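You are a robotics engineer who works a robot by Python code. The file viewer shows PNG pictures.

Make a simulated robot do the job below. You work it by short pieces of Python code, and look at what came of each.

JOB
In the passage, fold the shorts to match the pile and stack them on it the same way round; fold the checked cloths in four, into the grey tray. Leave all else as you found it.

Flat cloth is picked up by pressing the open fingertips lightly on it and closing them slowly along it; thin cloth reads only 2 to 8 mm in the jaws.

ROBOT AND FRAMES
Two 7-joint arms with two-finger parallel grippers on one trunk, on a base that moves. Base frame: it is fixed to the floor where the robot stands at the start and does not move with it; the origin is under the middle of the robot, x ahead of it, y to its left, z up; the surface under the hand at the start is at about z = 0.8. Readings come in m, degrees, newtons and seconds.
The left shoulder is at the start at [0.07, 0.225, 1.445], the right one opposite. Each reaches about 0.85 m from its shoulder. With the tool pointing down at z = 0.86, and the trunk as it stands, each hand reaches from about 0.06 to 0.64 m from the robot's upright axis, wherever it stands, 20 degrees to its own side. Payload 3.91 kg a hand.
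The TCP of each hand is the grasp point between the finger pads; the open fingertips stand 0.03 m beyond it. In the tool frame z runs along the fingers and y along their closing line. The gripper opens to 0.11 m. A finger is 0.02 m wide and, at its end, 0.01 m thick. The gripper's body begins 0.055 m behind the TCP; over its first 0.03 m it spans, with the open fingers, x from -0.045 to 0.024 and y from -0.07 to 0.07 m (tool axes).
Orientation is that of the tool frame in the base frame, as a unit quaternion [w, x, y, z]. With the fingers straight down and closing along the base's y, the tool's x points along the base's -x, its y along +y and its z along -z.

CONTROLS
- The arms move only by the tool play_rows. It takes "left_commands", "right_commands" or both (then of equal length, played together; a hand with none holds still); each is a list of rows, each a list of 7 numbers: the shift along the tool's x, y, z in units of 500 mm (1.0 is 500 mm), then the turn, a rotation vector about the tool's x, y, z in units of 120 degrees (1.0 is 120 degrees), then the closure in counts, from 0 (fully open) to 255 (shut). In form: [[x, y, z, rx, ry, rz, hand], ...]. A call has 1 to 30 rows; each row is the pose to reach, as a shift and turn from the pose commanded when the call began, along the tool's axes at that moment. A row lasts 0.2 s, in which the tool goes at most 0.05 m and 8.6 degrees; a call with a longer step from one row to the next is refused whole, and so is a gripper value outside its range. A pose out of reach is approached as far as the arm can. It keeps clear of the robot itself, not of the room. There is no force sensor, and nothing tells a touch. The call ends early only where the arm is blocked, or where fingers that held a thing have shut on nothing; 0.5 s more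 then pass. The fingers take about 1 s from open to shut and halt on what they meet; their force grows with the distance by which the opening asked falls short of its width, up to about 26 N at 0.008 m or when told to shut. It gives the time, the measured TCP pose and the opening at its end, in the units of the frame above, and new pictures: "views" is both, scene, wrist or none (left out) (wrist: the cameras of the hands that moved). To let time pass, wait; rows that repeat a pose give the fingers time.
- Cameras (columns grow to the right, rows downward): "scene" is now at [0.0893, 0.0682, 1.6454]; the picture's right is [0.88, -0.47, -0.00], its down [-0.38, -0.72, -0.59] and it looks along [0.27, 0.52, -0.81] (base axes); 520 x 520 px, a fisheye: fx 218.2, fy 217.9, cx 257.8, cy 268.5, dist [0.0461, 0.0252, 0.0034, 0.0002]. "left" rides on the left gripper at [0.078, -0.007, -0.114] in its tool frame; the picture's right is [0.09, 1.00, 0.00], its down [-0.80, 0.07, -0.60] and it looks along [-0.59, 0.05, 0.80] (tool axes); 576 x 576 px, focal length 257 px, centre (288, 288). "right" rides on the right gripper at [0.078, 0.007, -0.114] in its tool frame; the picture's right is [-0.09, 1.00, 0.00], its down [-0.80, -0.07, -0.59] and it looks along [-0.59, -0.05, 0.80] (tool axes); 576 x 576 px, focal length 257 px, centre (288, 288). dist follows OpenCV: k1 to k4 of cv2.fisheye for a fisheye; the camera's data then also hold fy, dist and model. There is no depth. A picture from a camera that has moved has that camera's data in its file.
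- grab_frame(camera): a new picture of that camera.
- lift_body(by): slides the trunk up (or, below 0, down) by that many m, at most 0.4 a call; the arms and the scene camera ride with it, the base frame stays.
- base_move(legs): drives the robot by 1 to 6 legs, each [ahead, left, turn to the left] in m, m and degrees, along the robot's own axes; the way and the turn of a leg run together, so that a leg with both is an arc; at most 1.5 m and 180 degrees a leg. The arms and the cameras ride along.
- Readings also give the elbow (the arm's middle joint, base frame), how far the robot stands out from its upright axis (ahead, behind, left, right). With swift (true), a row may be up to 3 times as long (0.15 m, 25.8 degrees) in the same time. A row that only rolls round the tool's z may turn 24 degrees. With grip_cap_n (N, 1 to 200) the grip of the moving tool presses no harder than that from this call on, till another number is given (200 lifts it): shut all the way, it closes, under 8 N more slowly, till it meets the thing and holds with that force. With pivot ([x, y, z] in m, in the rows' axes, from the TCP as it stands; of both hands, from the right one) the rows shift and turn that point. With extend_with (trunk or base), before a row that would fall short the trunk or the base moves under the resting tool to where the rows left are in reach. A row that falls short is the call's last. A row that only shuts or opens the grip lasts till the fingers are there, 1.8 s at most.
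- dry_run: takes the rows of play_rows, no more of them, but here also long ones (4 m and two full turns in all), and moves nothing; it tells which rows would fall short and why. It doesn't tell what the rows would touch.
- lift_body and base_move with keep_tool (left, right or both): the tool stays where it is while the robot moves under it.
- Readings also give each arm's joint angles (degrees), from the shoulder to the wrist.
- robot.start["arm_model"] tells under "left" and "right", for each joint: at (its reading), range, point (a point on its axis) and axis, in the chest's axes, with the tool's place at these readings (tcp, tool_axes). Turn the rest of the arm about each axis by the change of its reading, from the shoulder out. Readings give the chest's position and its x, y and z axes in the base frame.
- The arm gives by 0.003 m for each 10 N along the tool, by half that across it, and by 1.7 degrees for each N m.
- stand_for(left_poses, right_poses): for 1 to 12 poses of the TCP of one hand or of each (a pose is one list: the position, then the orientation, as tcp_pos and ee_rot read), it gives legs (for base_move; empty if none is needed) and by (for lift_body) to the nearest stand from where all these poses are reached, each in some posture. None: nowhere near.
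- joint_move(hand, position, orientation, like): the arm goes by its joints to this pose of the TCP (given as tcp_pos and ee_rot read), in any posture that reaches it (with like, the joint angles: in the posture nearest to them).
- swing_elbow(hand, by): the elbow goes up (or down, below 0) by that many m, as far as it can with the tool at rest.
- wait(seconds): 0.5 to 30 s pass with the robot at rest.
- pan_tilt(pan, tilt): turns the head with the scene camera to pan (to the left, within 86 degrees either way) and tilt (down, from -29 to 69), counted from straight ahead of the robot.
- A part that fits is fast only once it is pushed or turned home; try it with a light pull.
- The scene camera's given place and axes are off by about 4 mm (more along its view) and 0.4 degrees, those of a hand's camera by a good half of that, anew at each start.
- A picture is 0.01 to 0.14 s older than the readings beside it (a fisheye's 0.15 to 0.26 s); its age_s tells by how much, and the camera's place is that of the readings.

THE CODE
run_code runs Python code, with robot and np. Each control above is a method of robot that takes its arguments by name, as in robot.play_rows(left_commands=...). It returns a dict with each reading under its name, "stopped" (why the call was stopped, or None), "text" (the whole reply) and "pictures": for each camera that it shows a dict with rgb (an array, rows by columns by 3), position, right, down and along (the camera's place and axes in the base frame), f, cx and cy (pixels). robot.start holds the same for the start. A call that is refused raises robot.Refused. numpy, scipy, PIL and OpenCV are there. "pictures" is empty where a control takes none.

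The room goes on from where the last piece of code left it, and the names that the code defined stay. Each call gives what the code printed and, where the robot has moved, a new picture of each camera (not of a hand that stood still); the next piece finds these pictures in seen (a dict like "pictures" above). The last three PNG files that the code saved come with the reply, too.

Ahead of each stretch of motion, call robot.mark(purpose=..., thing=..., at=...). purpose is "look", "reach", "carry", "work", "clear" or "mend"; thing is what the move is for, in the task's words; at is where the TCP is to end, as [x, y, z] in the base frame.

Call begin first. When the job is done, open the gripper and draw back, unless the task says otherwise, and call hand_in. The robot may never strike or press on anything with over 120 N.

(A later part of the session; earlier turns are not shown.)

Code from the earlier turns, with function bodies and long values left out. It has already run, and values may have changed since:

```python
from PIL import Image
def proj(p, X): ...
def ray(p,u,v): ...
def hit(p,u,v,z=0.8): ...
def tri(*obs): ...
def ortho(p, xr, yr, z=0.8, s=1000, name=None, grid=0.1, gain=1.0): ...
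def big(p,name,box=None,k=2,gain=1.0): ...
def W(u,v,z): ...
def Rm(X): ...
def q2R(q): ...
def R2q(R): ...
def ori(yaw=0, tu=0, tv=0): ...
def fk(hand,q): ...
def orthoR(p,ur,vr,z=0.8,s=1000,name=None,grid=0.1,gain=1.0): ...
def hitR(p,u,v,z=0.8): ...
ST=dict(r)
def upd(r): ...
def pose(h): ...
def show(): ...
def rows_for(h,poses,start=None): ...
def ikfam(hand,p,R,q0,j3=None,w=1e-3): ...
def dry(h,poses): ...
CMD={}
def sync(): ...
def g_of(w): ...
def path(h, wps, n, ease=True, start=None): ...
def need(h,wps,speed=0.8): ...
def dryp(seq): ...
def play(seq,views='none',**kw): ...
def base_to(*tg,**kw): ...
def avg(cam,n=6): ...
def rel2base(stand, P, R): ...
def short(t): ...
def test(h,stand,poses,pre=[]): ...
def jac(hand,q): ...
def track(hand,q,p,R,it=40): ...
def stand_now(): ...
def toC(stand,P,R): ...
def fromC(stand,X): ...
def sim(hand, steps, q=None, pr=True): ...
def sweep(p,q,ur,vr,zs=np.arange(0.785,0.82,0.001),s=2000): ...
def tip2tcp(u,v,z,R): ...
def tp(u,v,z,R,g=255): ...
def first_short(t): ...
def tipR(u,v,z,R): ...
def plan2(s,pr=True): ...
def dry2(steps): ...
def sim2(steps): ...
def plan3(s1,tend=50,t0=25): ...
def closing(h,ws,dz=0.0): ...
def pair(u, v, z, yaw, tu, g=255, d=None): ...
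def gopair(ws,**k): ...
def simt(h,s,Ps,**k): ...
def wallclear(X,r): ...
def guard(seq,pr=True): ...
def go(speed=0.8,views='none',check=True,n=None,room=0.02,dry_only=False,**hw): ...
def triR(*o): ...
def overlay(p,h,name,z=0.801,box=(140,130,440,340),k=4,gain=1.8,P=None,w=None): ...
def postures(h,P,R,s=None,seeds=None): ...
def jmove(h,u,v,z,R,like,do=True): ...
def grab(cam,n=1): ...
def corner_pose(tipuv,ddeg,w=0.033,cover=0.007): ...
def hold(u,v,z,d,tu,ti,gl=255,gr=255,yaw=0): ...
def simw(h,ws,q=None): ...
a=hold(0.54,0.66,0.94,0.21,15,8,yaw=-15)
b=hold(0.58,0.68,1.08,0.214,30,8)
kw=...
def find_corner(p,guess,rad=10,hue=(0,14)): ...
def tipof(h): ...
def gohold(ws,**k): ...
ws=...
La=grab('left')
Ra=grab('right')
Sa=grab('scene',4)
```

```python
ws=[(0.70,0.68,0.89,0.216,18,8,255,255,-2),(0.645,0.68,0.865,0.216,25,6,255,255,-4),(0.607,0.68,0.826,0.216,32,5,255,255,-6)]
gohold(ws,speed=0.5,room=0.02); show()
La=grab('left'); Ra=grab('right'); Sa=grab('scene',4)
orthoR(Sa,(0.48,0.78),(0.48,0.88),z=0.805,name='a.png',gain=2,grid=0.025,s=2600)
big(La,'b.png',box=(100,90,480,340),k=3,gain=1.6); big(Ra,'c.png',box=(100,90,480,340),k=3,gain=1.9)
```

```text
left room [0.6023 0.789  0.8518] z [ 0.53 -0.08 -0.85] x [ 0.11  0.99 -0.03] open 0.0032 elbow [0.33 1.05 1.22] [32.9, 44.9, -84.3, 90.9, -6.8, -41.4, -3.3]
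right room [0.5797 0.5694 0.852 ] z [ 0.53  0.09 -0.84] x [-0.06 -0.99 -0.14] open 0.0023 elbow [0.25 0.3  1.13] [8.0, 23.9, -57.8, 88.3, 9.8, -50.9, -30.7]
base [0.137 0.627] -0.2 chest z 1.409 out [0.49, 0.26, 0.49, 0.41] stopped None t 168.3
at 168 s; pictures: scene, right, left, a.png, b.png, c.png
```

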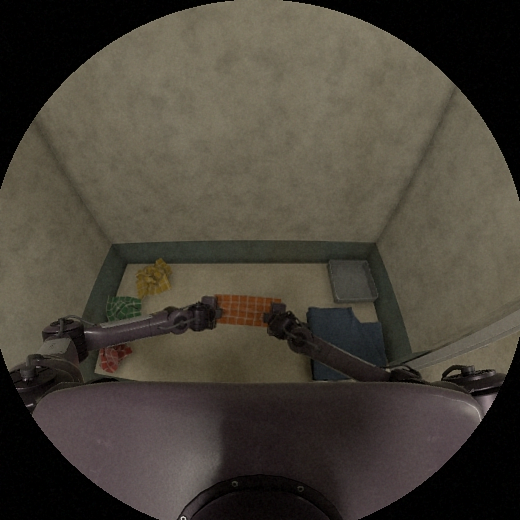

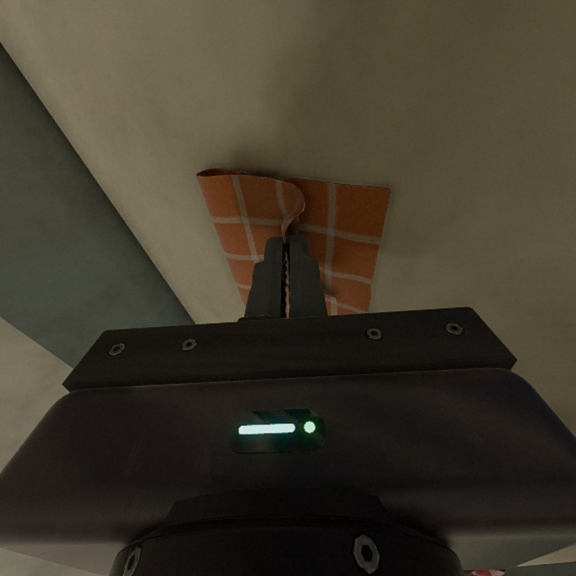

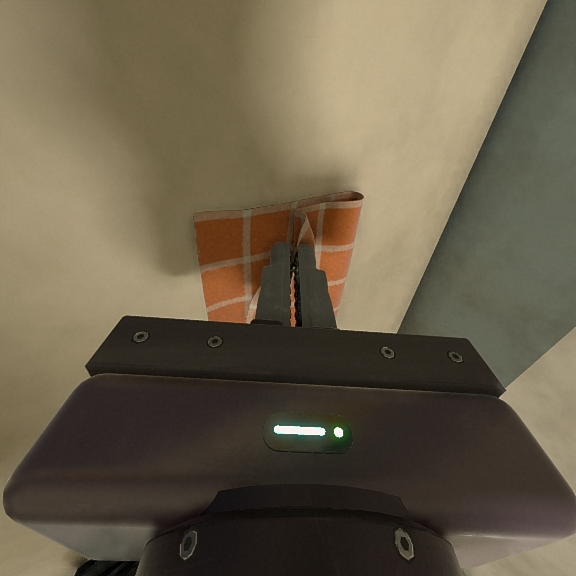

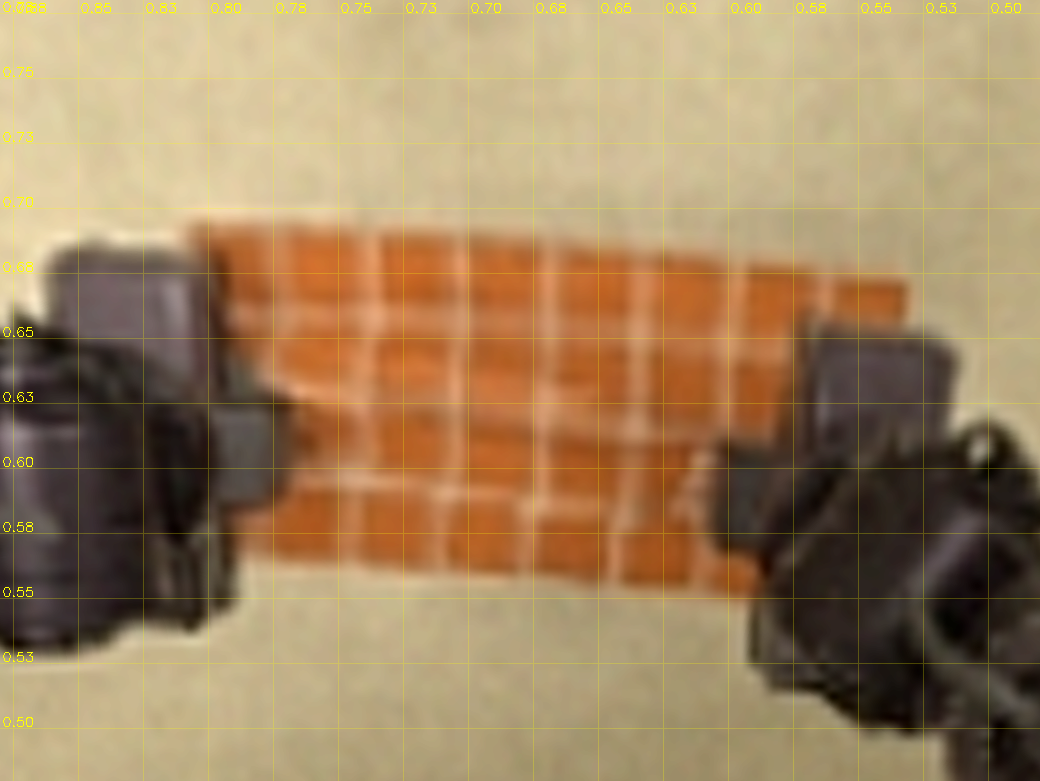

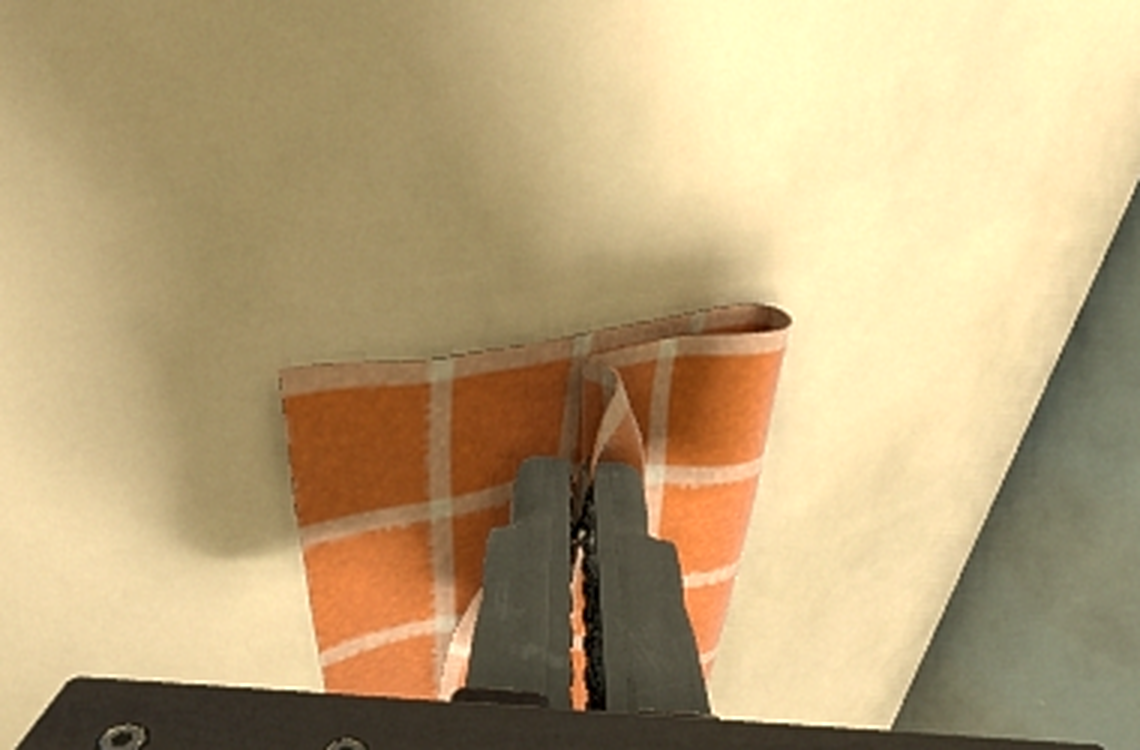

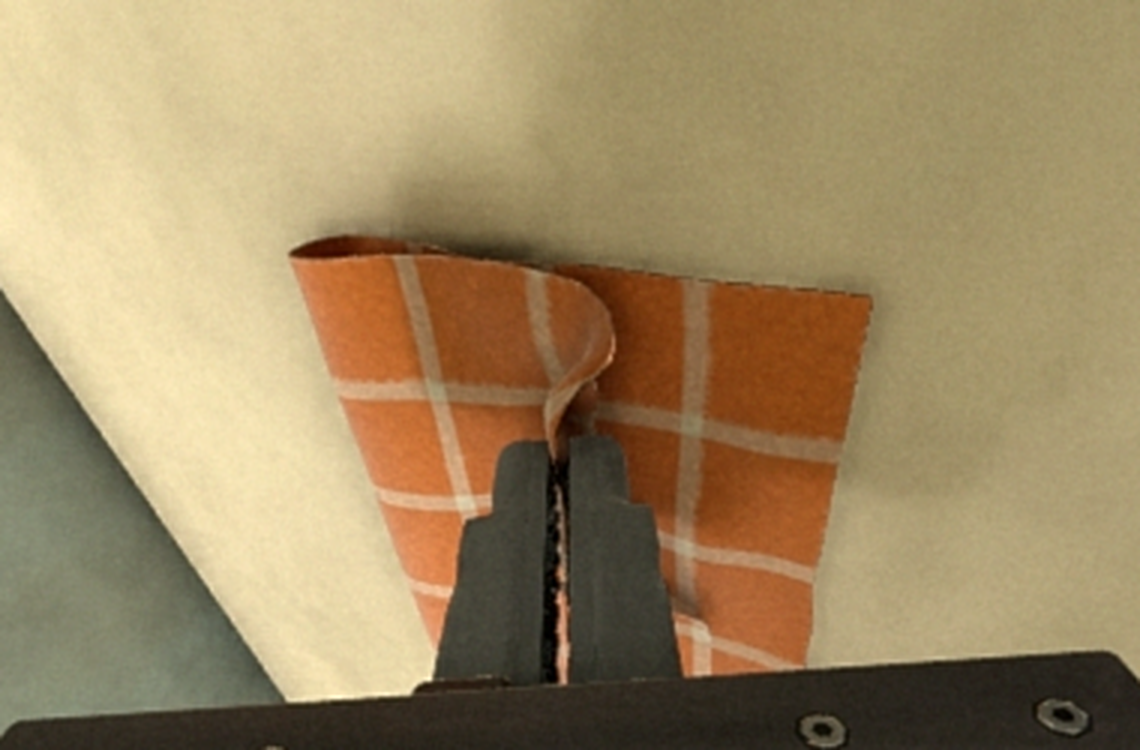

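```python
gohold([(0.59,0.68,0.817,0.218,36,4,255,255,-5)],n=3)
robot.mark(purpose='clear',thing='the orange checked cloth: let go of the corners',at=list(W(0.54,0.80,0.90)))
g=g_of(0.028)
ps=[hold(0.59,0.68,0.818,0.218,36,4,g,g,-5)]
sl=[p[0] for p in ps]; sr=[p[1] for p in ps]
e=[hold(0.562,0.68,0.83,0.222,36,4,g,g,-5),hold(0.54,0.68,0.89,0.26,20,0,g,g,-3)]
sl+=path('left',[p[0] for p in e],6,start=sl[-1]); sr+=path('right',[p[1] for p in e],6,start=sr[-1])
t=dryp({'left':sl,'right':sr}); print(short(t))
if 'short' not in t:
    play({'left':sl,'right':sr}); show()
    La=grab('left'); Ra=grab('right'); Sa=grab('scene',4)
    orthoR(Sa,(0.48,0.78),(0.48,0.88),z=0.805,name='a.png',gain=2,grid=0.025,s=2600)
    orthoR(La,(0.48,0.78),(0.48,0.88),z=0.803,name='b.png',gain=1.5,grid=0.025,s=2600)
    orthoR(Ra,(0.48,0.78),(0.48,0.88),z=0.803,name='c.png',gain=1.8,grid=0.025,s=2600)
```

```text
every row is in reach
left room [0.5355 0.8095 0.9188] z [ 0.35  0.   -0.94] x [0.05 1.   0.02] open 0.0282 elbow [0.31 1.08 1.24] [29.9, 53.0, -70.0, 109.5, -43.6, -52.1, 21.1]
right room [0.5227 0.5499 0.9186] z [ 0.34  0.   -0.94] x [-0.05 -1.   -0.02] open 0.0283 elbow [0.21 0.29 1.13] [-2.8, 24.5, -44.2, 107.7, -1.4, -74.5, -36.8]
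base [0.137 0.627] -0.2 chest z 1.4084 out [0.43, 0.26, 0.53, 0.41] stopped None t 171.6
at 172 s; pictures: scene, right, left, a.png, b.png, c.png
```

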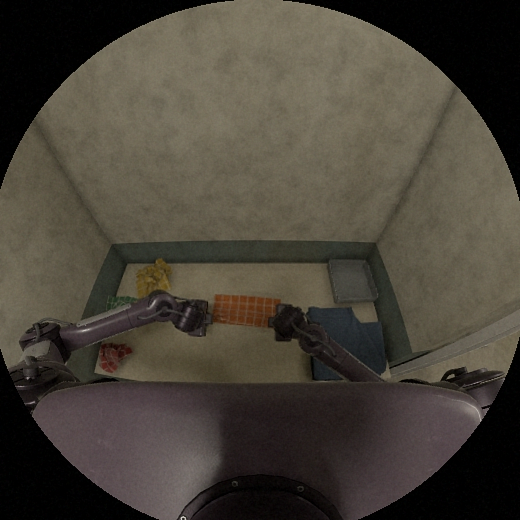

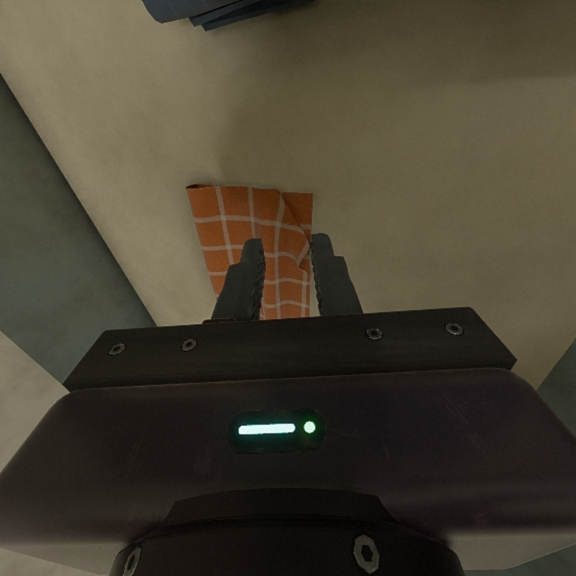

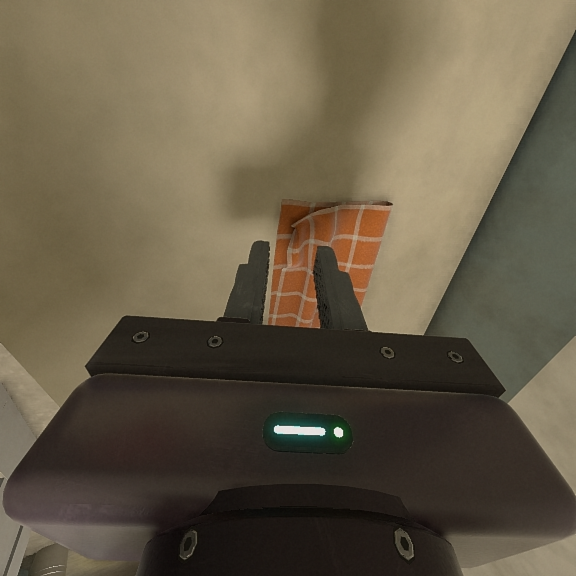

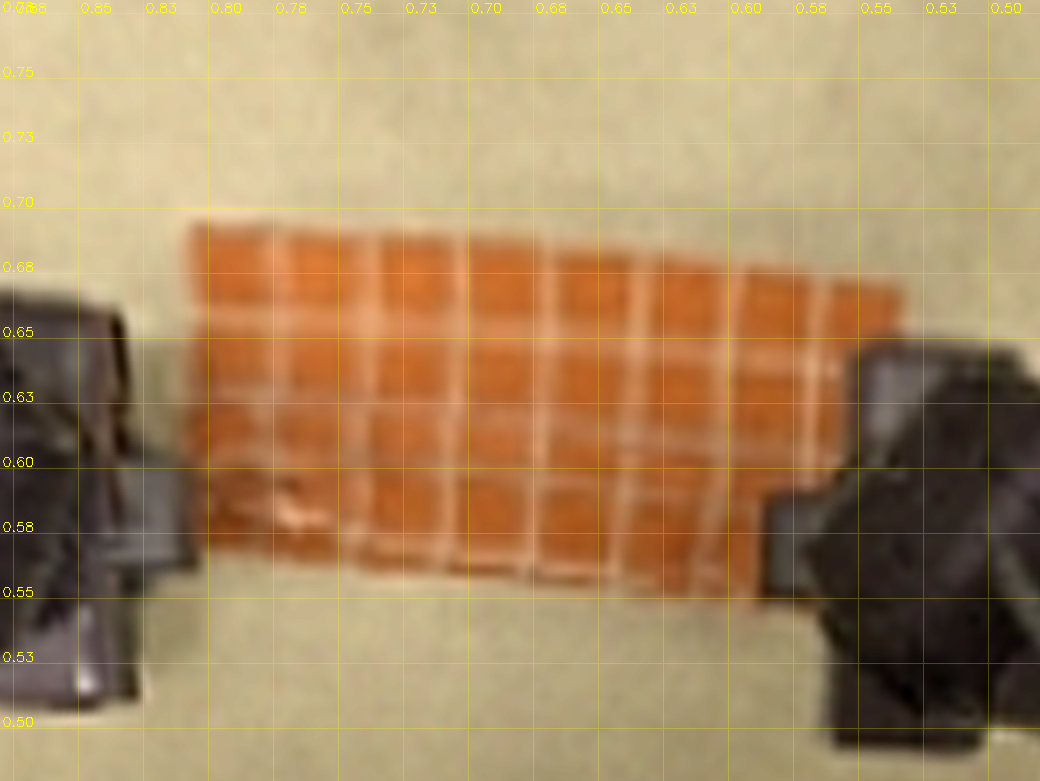

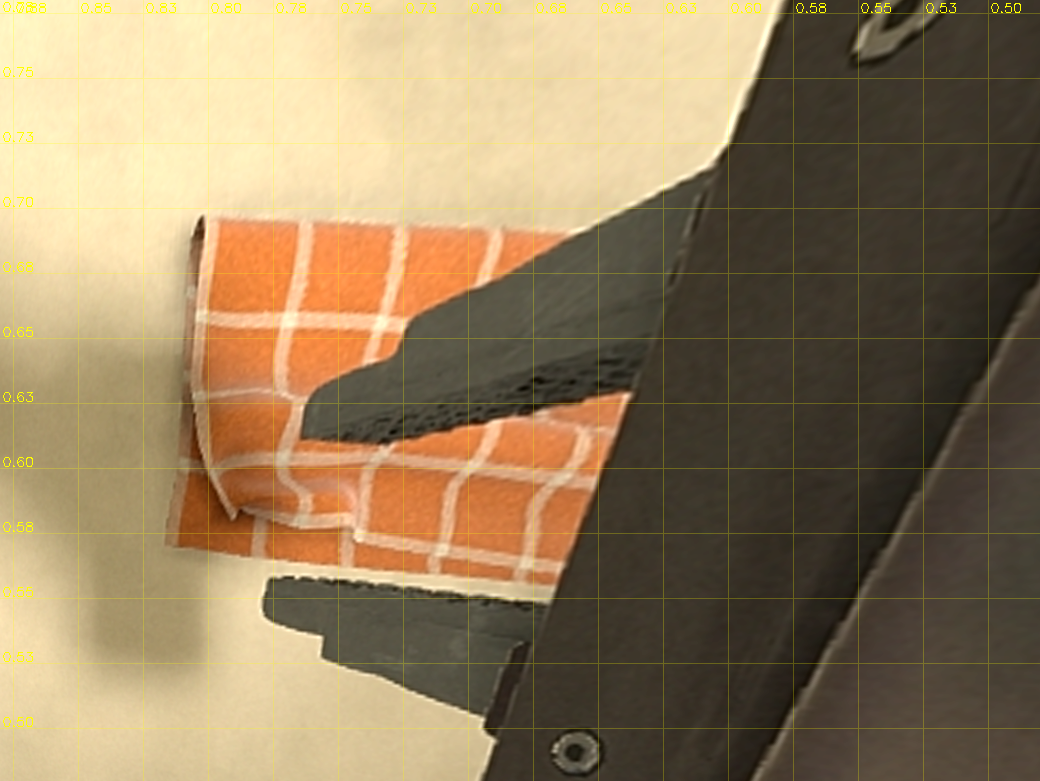

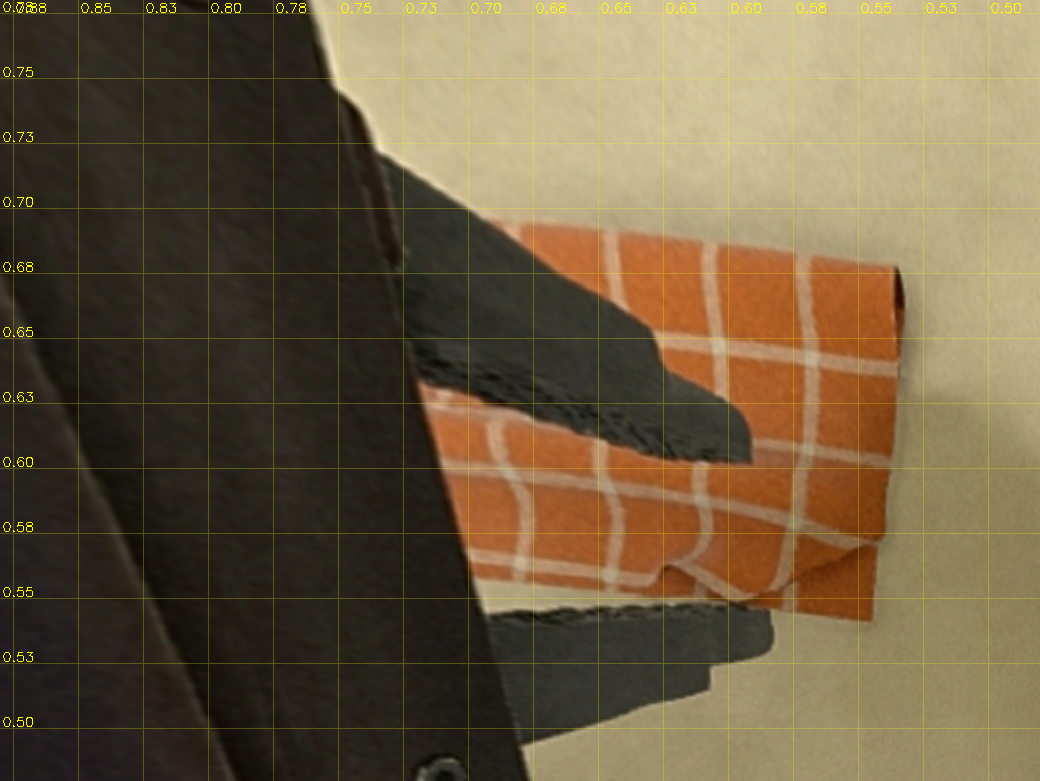

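```python
g=g_of(0.05); RC=ori(-5)
robot.mark(purpose='reach',thing='the orange checked cloth: middle line for the second fold',at=list(W(0.623,0.674,0.83)))
kw=dict(right=[tp(0.58,0.62,0.89,ori(35,8),g),tp(0.623,0.674,0.85,RC,g)],left=[tp(0.60,0.93,0.93,ori(-90,8),g_of(0.033))])
go(dry_only=True,**kw); go(speed=1.0,**kw); show()
Ra=grab('right',2); overlay(Ra,'right','a.png',box=(0,60,576,340),k=2.2,gain=1.8)
orthoR(Ra,(0.48,0.78),(0.48,0.88),z=0.803,name='c.png',gain=1.8,grid=0.025,s=2600)
```

```text
right least wall room 0.158 elbow row 0 end q [ 21 -19 -29  53  30 -79   9]
   left least wall room 0.146 elbow row 15 end q [ 40  58 -59  94 -69 -28  23]
every row is in reach
left room [0.5944 0.9295 0.9602] z [ 0.14 -0.   -0.99] x [ 0.  1. -0.] open 0.0312 elbow [0.33 1.1  1.28] [38.9, 58.4, -58.6, 95.7, -68.7, -29.0, 23.4]
right room [0.6229 0.6728 0.8802] z [ 0.  0. -1.] x [-1.    0.08  0.  ] open 0.0503 elbow [0.35 0.46 1.15] [26.8, -9.2, -32.6, 53.1, -35.8, -77.9, 72.8]
base [0.137 0.627] -0.2 chest z 1.4093 out [0.53, 0.26, 0.55, 0.29] stopped None t 176.5
at 176 s; pictures: scene, right, left, a.png, c.png
```

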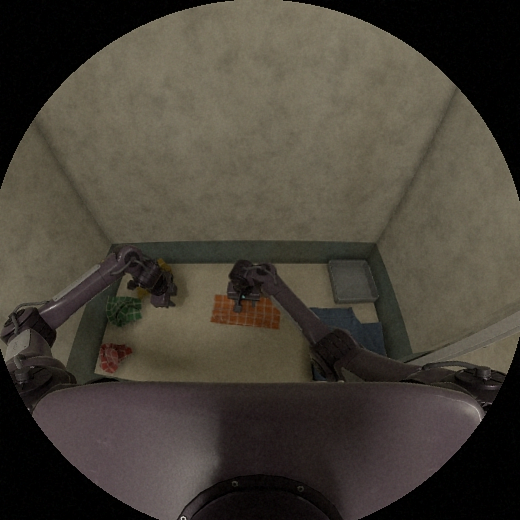

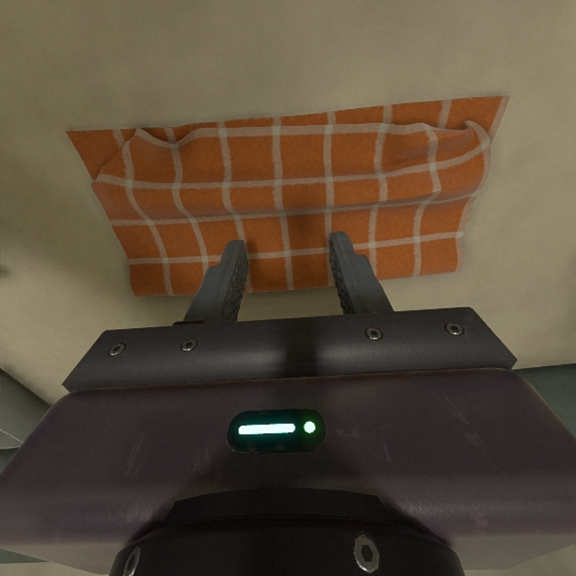

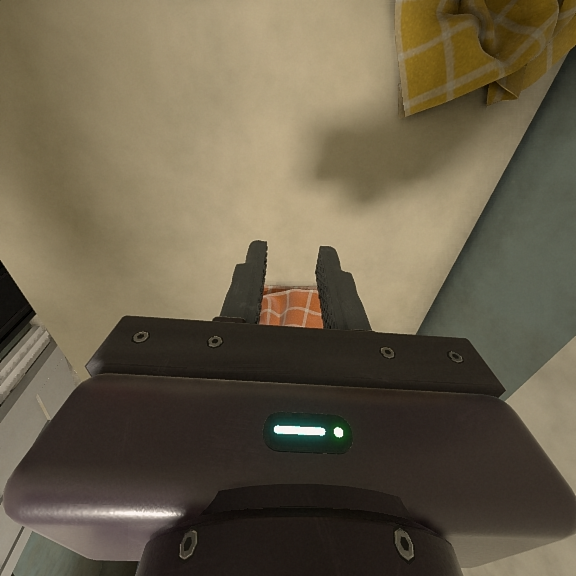

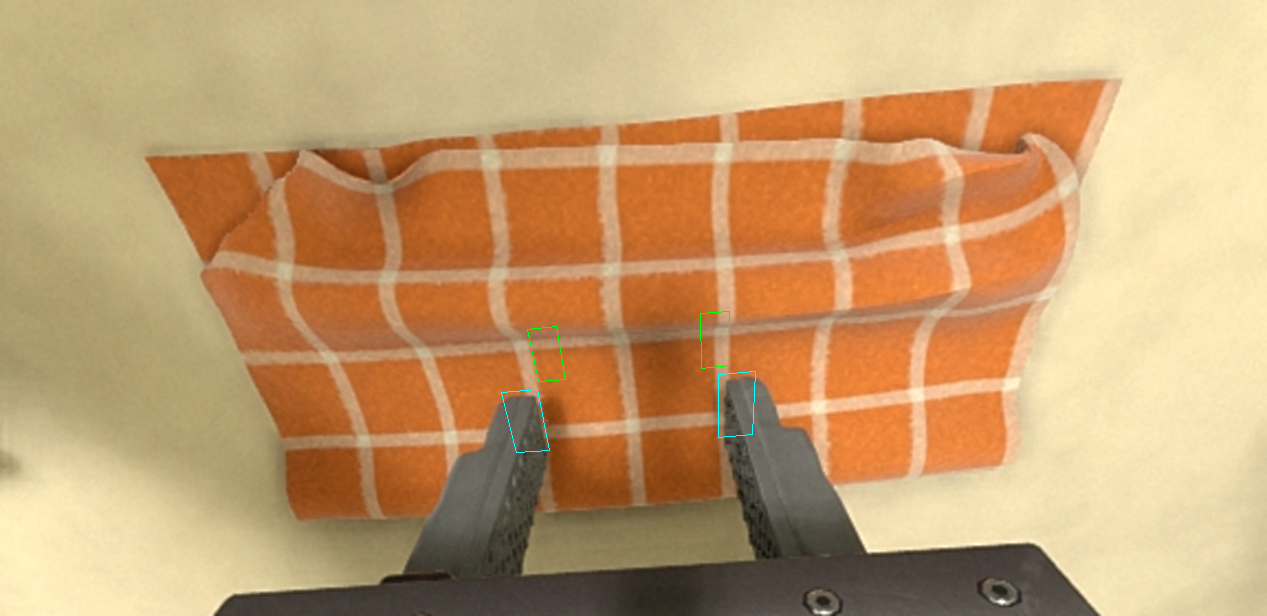

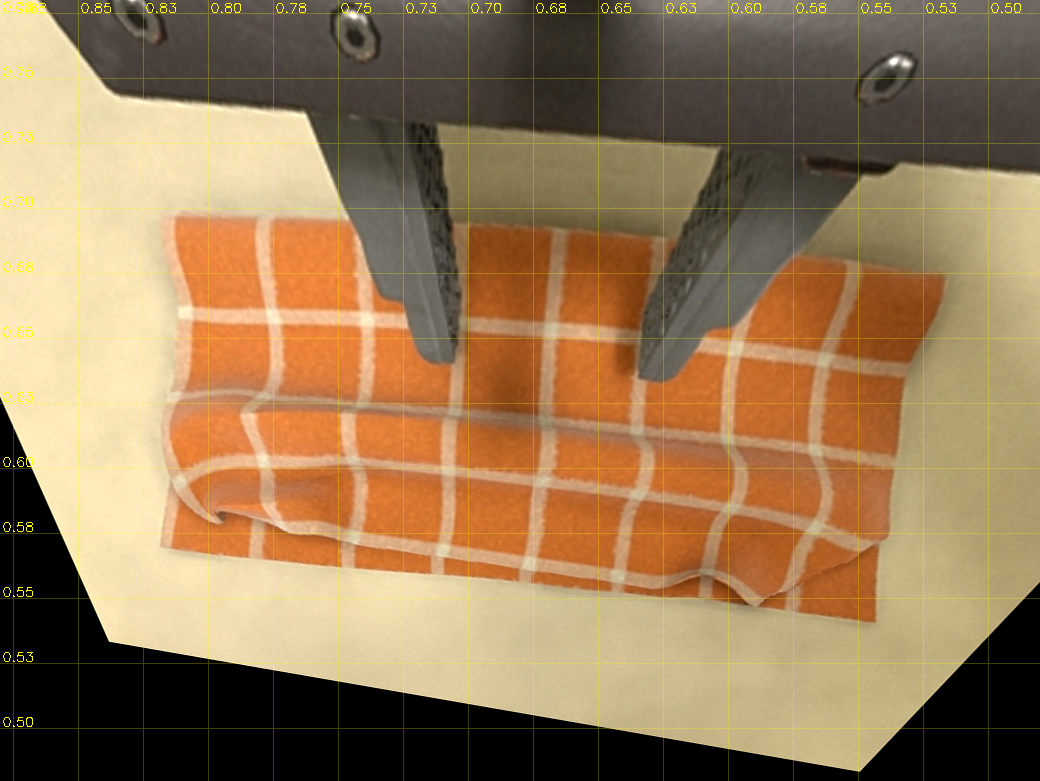

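```python
go(right=[tp(0.625,0.671,0.82,RC,g),tp(0.624,0.671,0.797,RC,g)],speed=0.5); show()
robot.mark(purpose='work',thing='the orange checked cloth: pinch the middle line',at=list(CMD['right'][0]))
r=play({'right':closing('right',[0.041,0.032,0.023,0.014,0])}); show()
Ra=grab('right',2); overlay(Ra,'right','a.png',box=(0,60,576,340),k=2.2,gain=1.8)
```

```text
left room [0.5937 0.9302 0.9601] z [ 0.14 -0.   -0.99] x [ 0.  1. -0.] open 0.0312 elbow [0.33 1.1  1.28] [38.9, 58.3, -58.7, 95.5, -68.7, -29.0, 23.3]
right room [0.6258 0.6715 0.8314] z [ 0. -0. -1.] x [-1.    0.09 -0.  ] open 0.0504 elbow [0.37 0.47 1.17] [31.1, -10.6, -37.5, 38.8, -28.4, -66.8, 68.5]
base [0.137 0.627] -0.2 chest z 1.4095 out [0.54, 0.26, 0.55, 0.29] stopped None t 177.6
left room [0.5945 0.9299 0.9603] z [ 0.14 -0.   -0.99] x [ 0.  1. -0.] open 0.0312 elbow [0.33 1.1  1.28] [39.0, 58.3, -58.7, 95.5, -68.8, -29.0, 23.2]
right room [0.6267 0.6714 0.8314] z [ 0.01 -0.   -1.  ] x [-1.    0.09 -0.01] open 0.0053 elbow [0.37 0.47 1.17] [31.0, -10.5, -37.8, 39.0, -28.2, -66.8, 68.6]
base [0.137 0.627] -0.2 chest z 1.4093 out [0.54, 0.26, 0.55, 0.29] stopped None t 183.9
at 184 s; pictures: scene, right, a.png
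```

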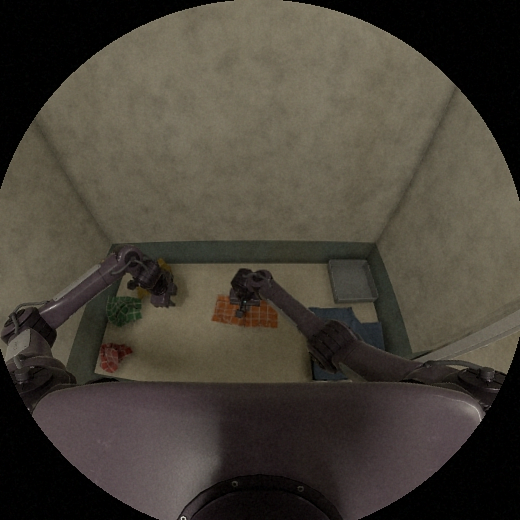

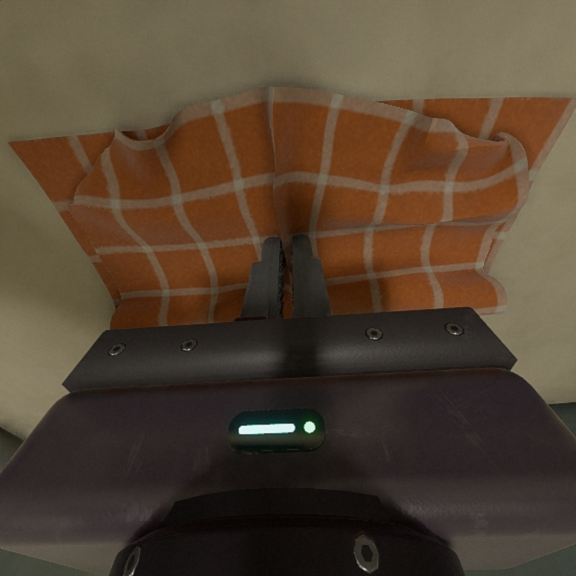

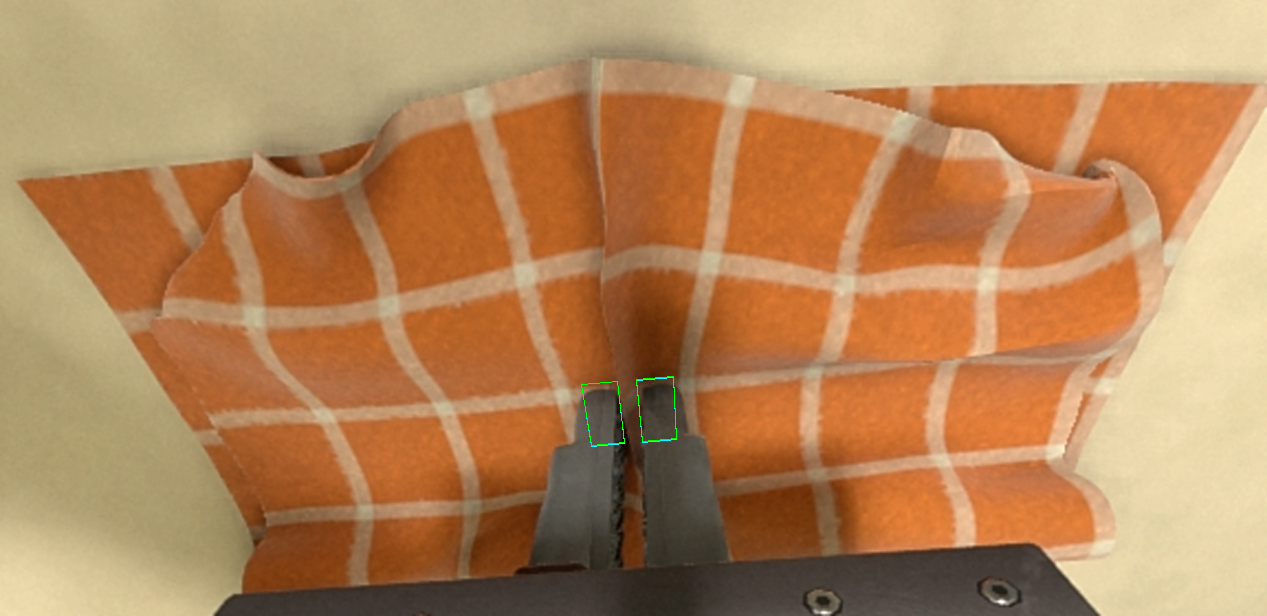

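```python
robot.mark(purpose='carry',thing='the orange checked cloth: fold in four and into the grey tray',at=list(W(0.745,0.27,0.85)))
go(right=[tp(0.626,0.668,0.86,RC),tp(0.64,0.63,0.95,ori(-3,5))],speed=0.5); show()
Ra=grab('right'); big(Ra,'a.png',box=(130,40,450,340),k=3.5,gain=1.8)
La=grab('left'); Sa=grab('scene',3); big(Sa,'b.png',box=(200,230,390,350),k=6,gain=2)
```

```text
left room [0.595  0.93   0.9601] z [ 0.14 -0.   -0.99] x [ 0.  1. -0.] open 0.0312 elbow [0.33 1.1  1.28] [38.9, 58.4, -58.6, 95.6, -68.7, -29.0, 23.3]
right room [0.6376 0.6298 0.9803] z [ 0.09  0.   -1.  ] x [-0.99  0.06 -0.09] open 0.0018 elbow [0.36 0.47 1.16] [26.9, -11.6, -14.5, 66.8, -80.5, -94.8, 101.2]
base [0.137 0.627] -0.2 chest z 1.4095 out [0.54, 0.26, 0.55, 0.29] stopped None t 187.0
at 187 s; pictures: scene, right, a.png, b.png
```

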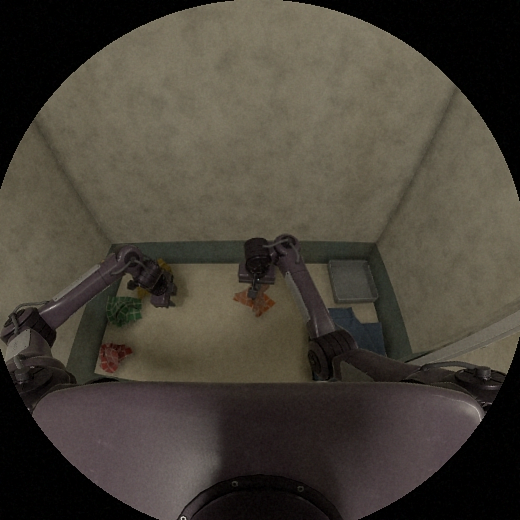

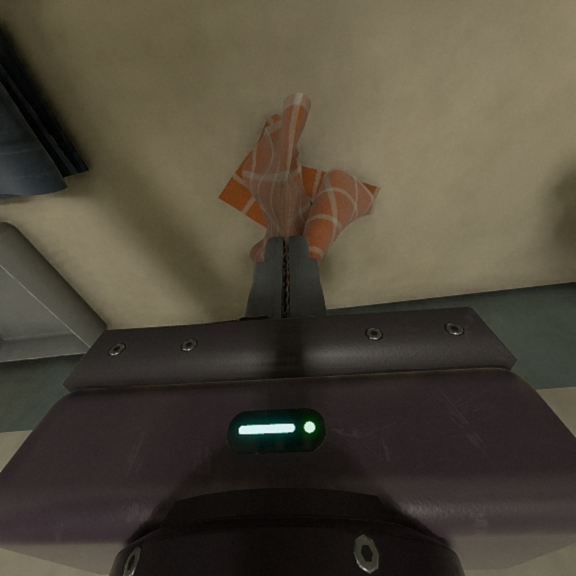

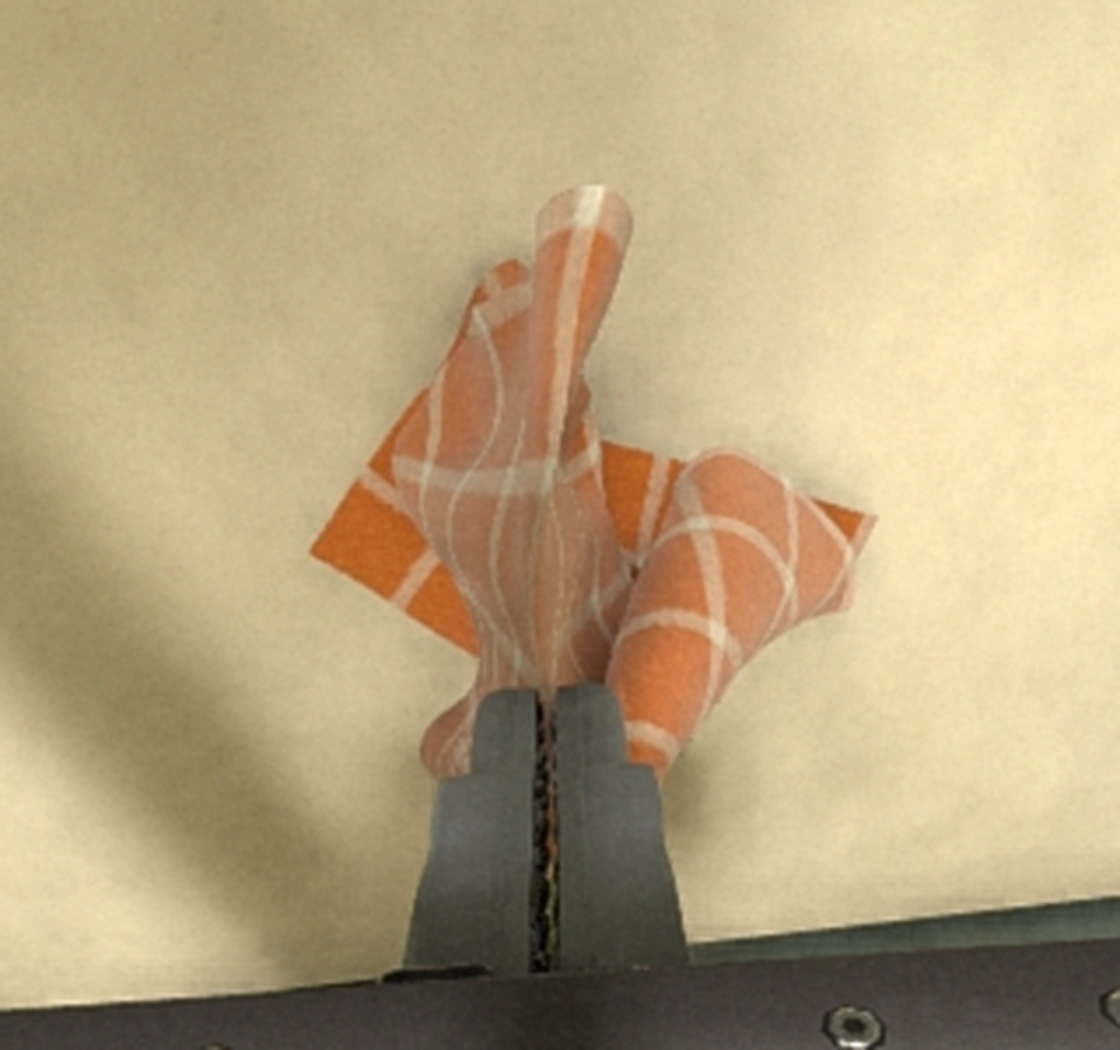

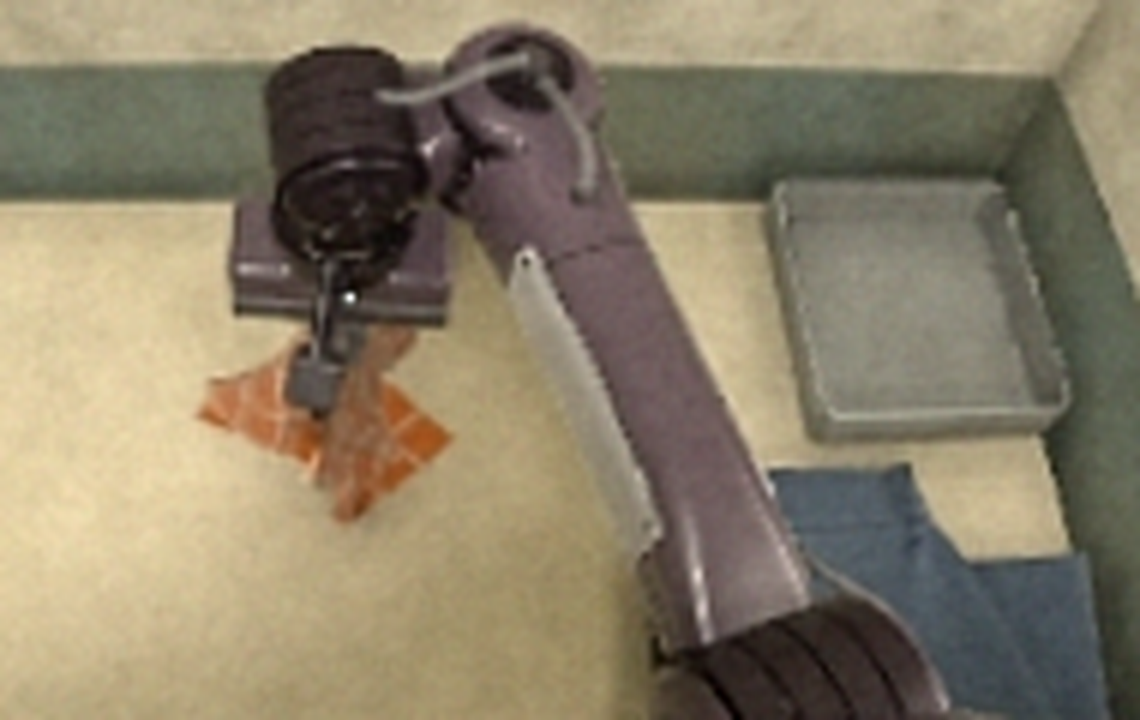

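```python
robot.mark(purpose='mend',thing='the orange checked cloth: lower layer slipped; lay it back and take two corners again',at=list(W(0.72,0.63,0.86)))
g=g_of(0.033)
w=[tp(0.69,0.635,0.90,ori(-3,10)),tp(0.735,0.64,0.835,ori(-3,15))]
sr=path('right',w,7); sr+=[(sr[-1][0],sr[-1][1],g)]; sr+=path('right',[tp(0.70,0.60,0.90,ori(0,10),g),tp(0.64,0.575,0.90,ori(0,0),g)],6,start=sr[-1])
t=dryp({'right':sr}); print(short(t)); guard({'right':sr})
if 'short' not in t:
    play({'right':sr}); show()
    Ra=grab('right',2); Sa=grab('scene',4)
    orthoR(Sa,(0.48,0.85),(0.48,0.88),z=0.803,name='a.png',gain=2,grid=0.025,s=2600)
    orthoR(Ra,(0.48,0.85),(0.48,0.88),z=0.802,name='c.png',gain=1.8,grid=0.025,s=2600)
```

```text
every row is in reach
   right least wall room 0.100 hand row 6 end q [ 35   1 -27  56 -82 -74 104]
left room [0.5951 0.93   0.9598] z [ 0.14 -0.   -0.99] x [ 0.  1. -0.] open 0.0312 elbow [0.33 1.1  1.28] [38.8, 58.4, -58.7, 95.6, -68.6, -28.9, 23.2]
right room [0.64   0.5737 0.93  ] z [ 0.  0. -1.] x [-1. -0. -0.] open 0.0328 elbow [0.37 0.42 1.16] [30.2, -1.5, -19.9, 59.5, -79.4, -81.1, 96.9]
base [0.137 0.627] -0.2 chest z 1.4097 out [0.55, 0.26, 0.55, 0.28] stopped None t 190.9
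at 191 s; pictures: scene, right, a.png, c.png
```

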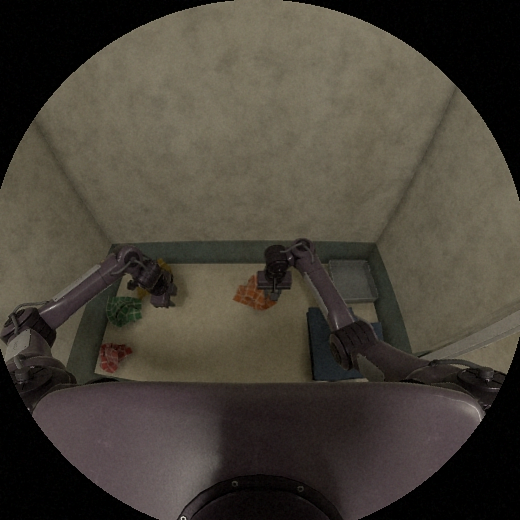

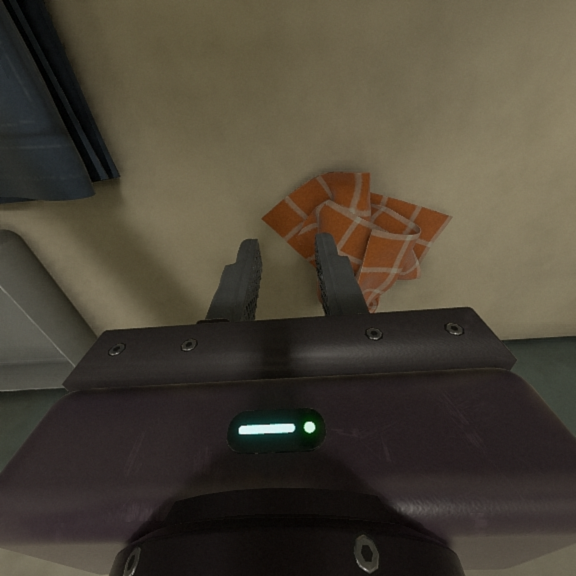

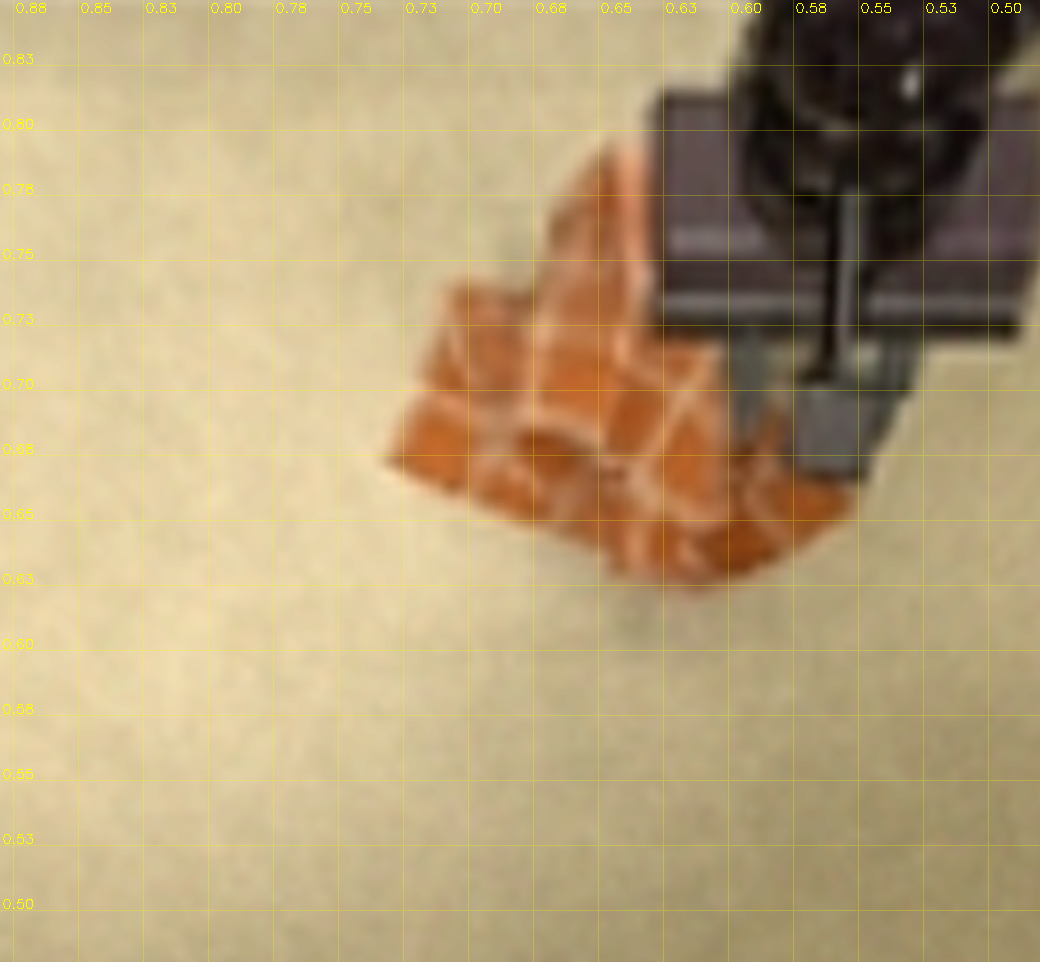

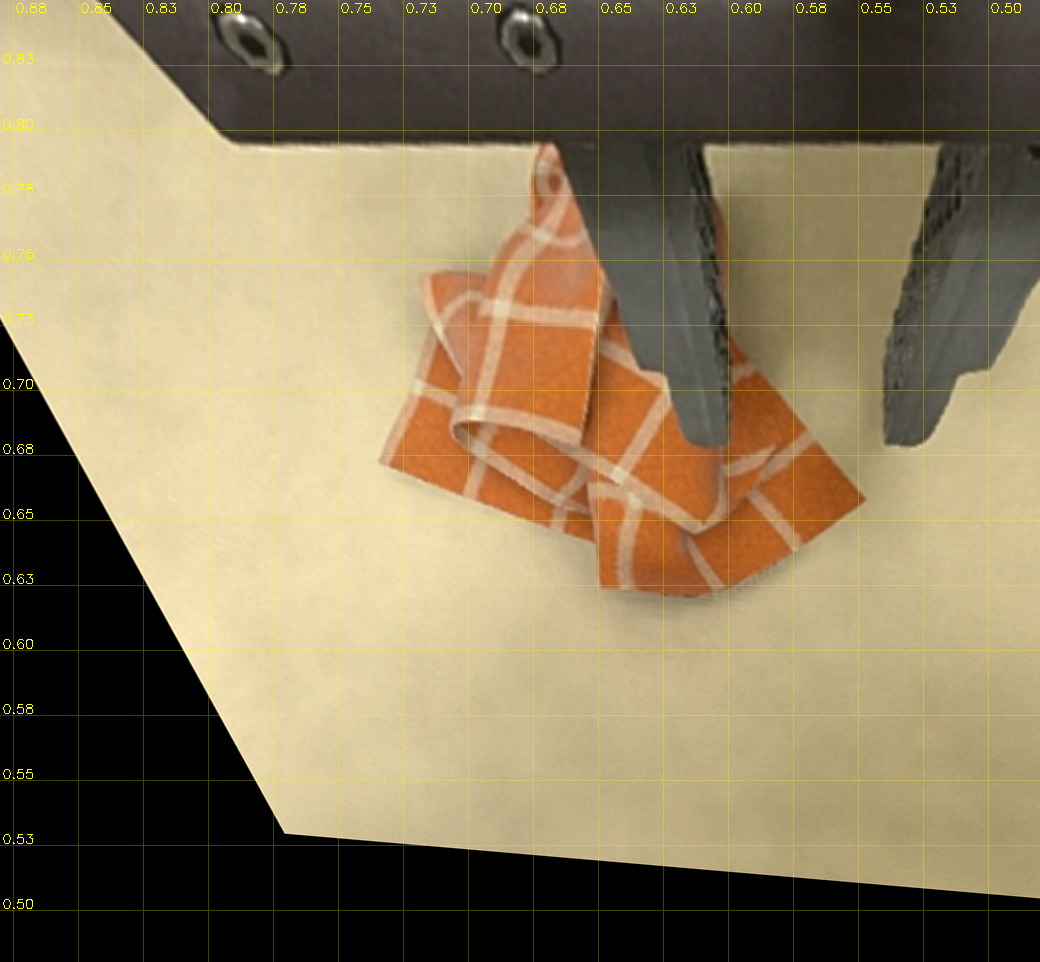

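```python
def pinch(h,c,R,w,zt=0.7985,hover=0.83,pre=[],steps=None,speed=0.6):
    g=g_of(w)
    go(**{h:pre+[tp(c[0],c[1],hover,R,g),tp(c[0],c[1],zt,R,g)]},speed=speed)
    print('touch',tipof(h).round(4)); a=grab(h)
    ws=steps or list(np.linspace(w,0.012,max(2,int(round((w-0.012)/0.008))+1))[1:])+[0]
    play({h:closing(h,ws)}); print('opening',ST[h+'_opening']); b=grab(h)
    im=[np.clip(x['rgb'][150:330,170:410].astype(float)*1.7,0,255).astype(np.uint8) for x in(a,b)]
    Image.fromarray(np.hstack(im)).resize((1440,540),Image.LANCZOS).save('a.png')
c=corner_pose((0.658,0.547),83,w=0.028,cover=0.003)
robot.mark(purpose='reach',thing='the orange checked cloth: a corner',at=list(W(c[0],c[1],0.83)))
pinch('right',c,ori(-7),0.028); show()
```

```text
touch [0.6615 0.5642 0.8015]
opening 0.0009
left room [0.5948 0.93   0.9601] z [ 0.14 -0.   -0.99] x [ 0.  1. -0.] open 0.0312 elbow [0.33 1.1  1.28] [38.9, 58.4, -58.6, 95.6, -68.7, -28.9, 23.3]
right room [0.6609 0.5637 0.8315] z [ 0.01  0.   -1.  ] x [-0.99  0.13 -0.01] open 0.0009 elbow [0.39 0.4  1.17] [34.3, 1.5, -35.8, 41.3, -45.2, -60.9, 78.7]
base [0.137 0.627] -0.2 chest z 1.4091 out [0.57, 0.26, 0.55, 0.3] stopped None t 198.7
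at 199 s; pictures: scene, right, a.png
```

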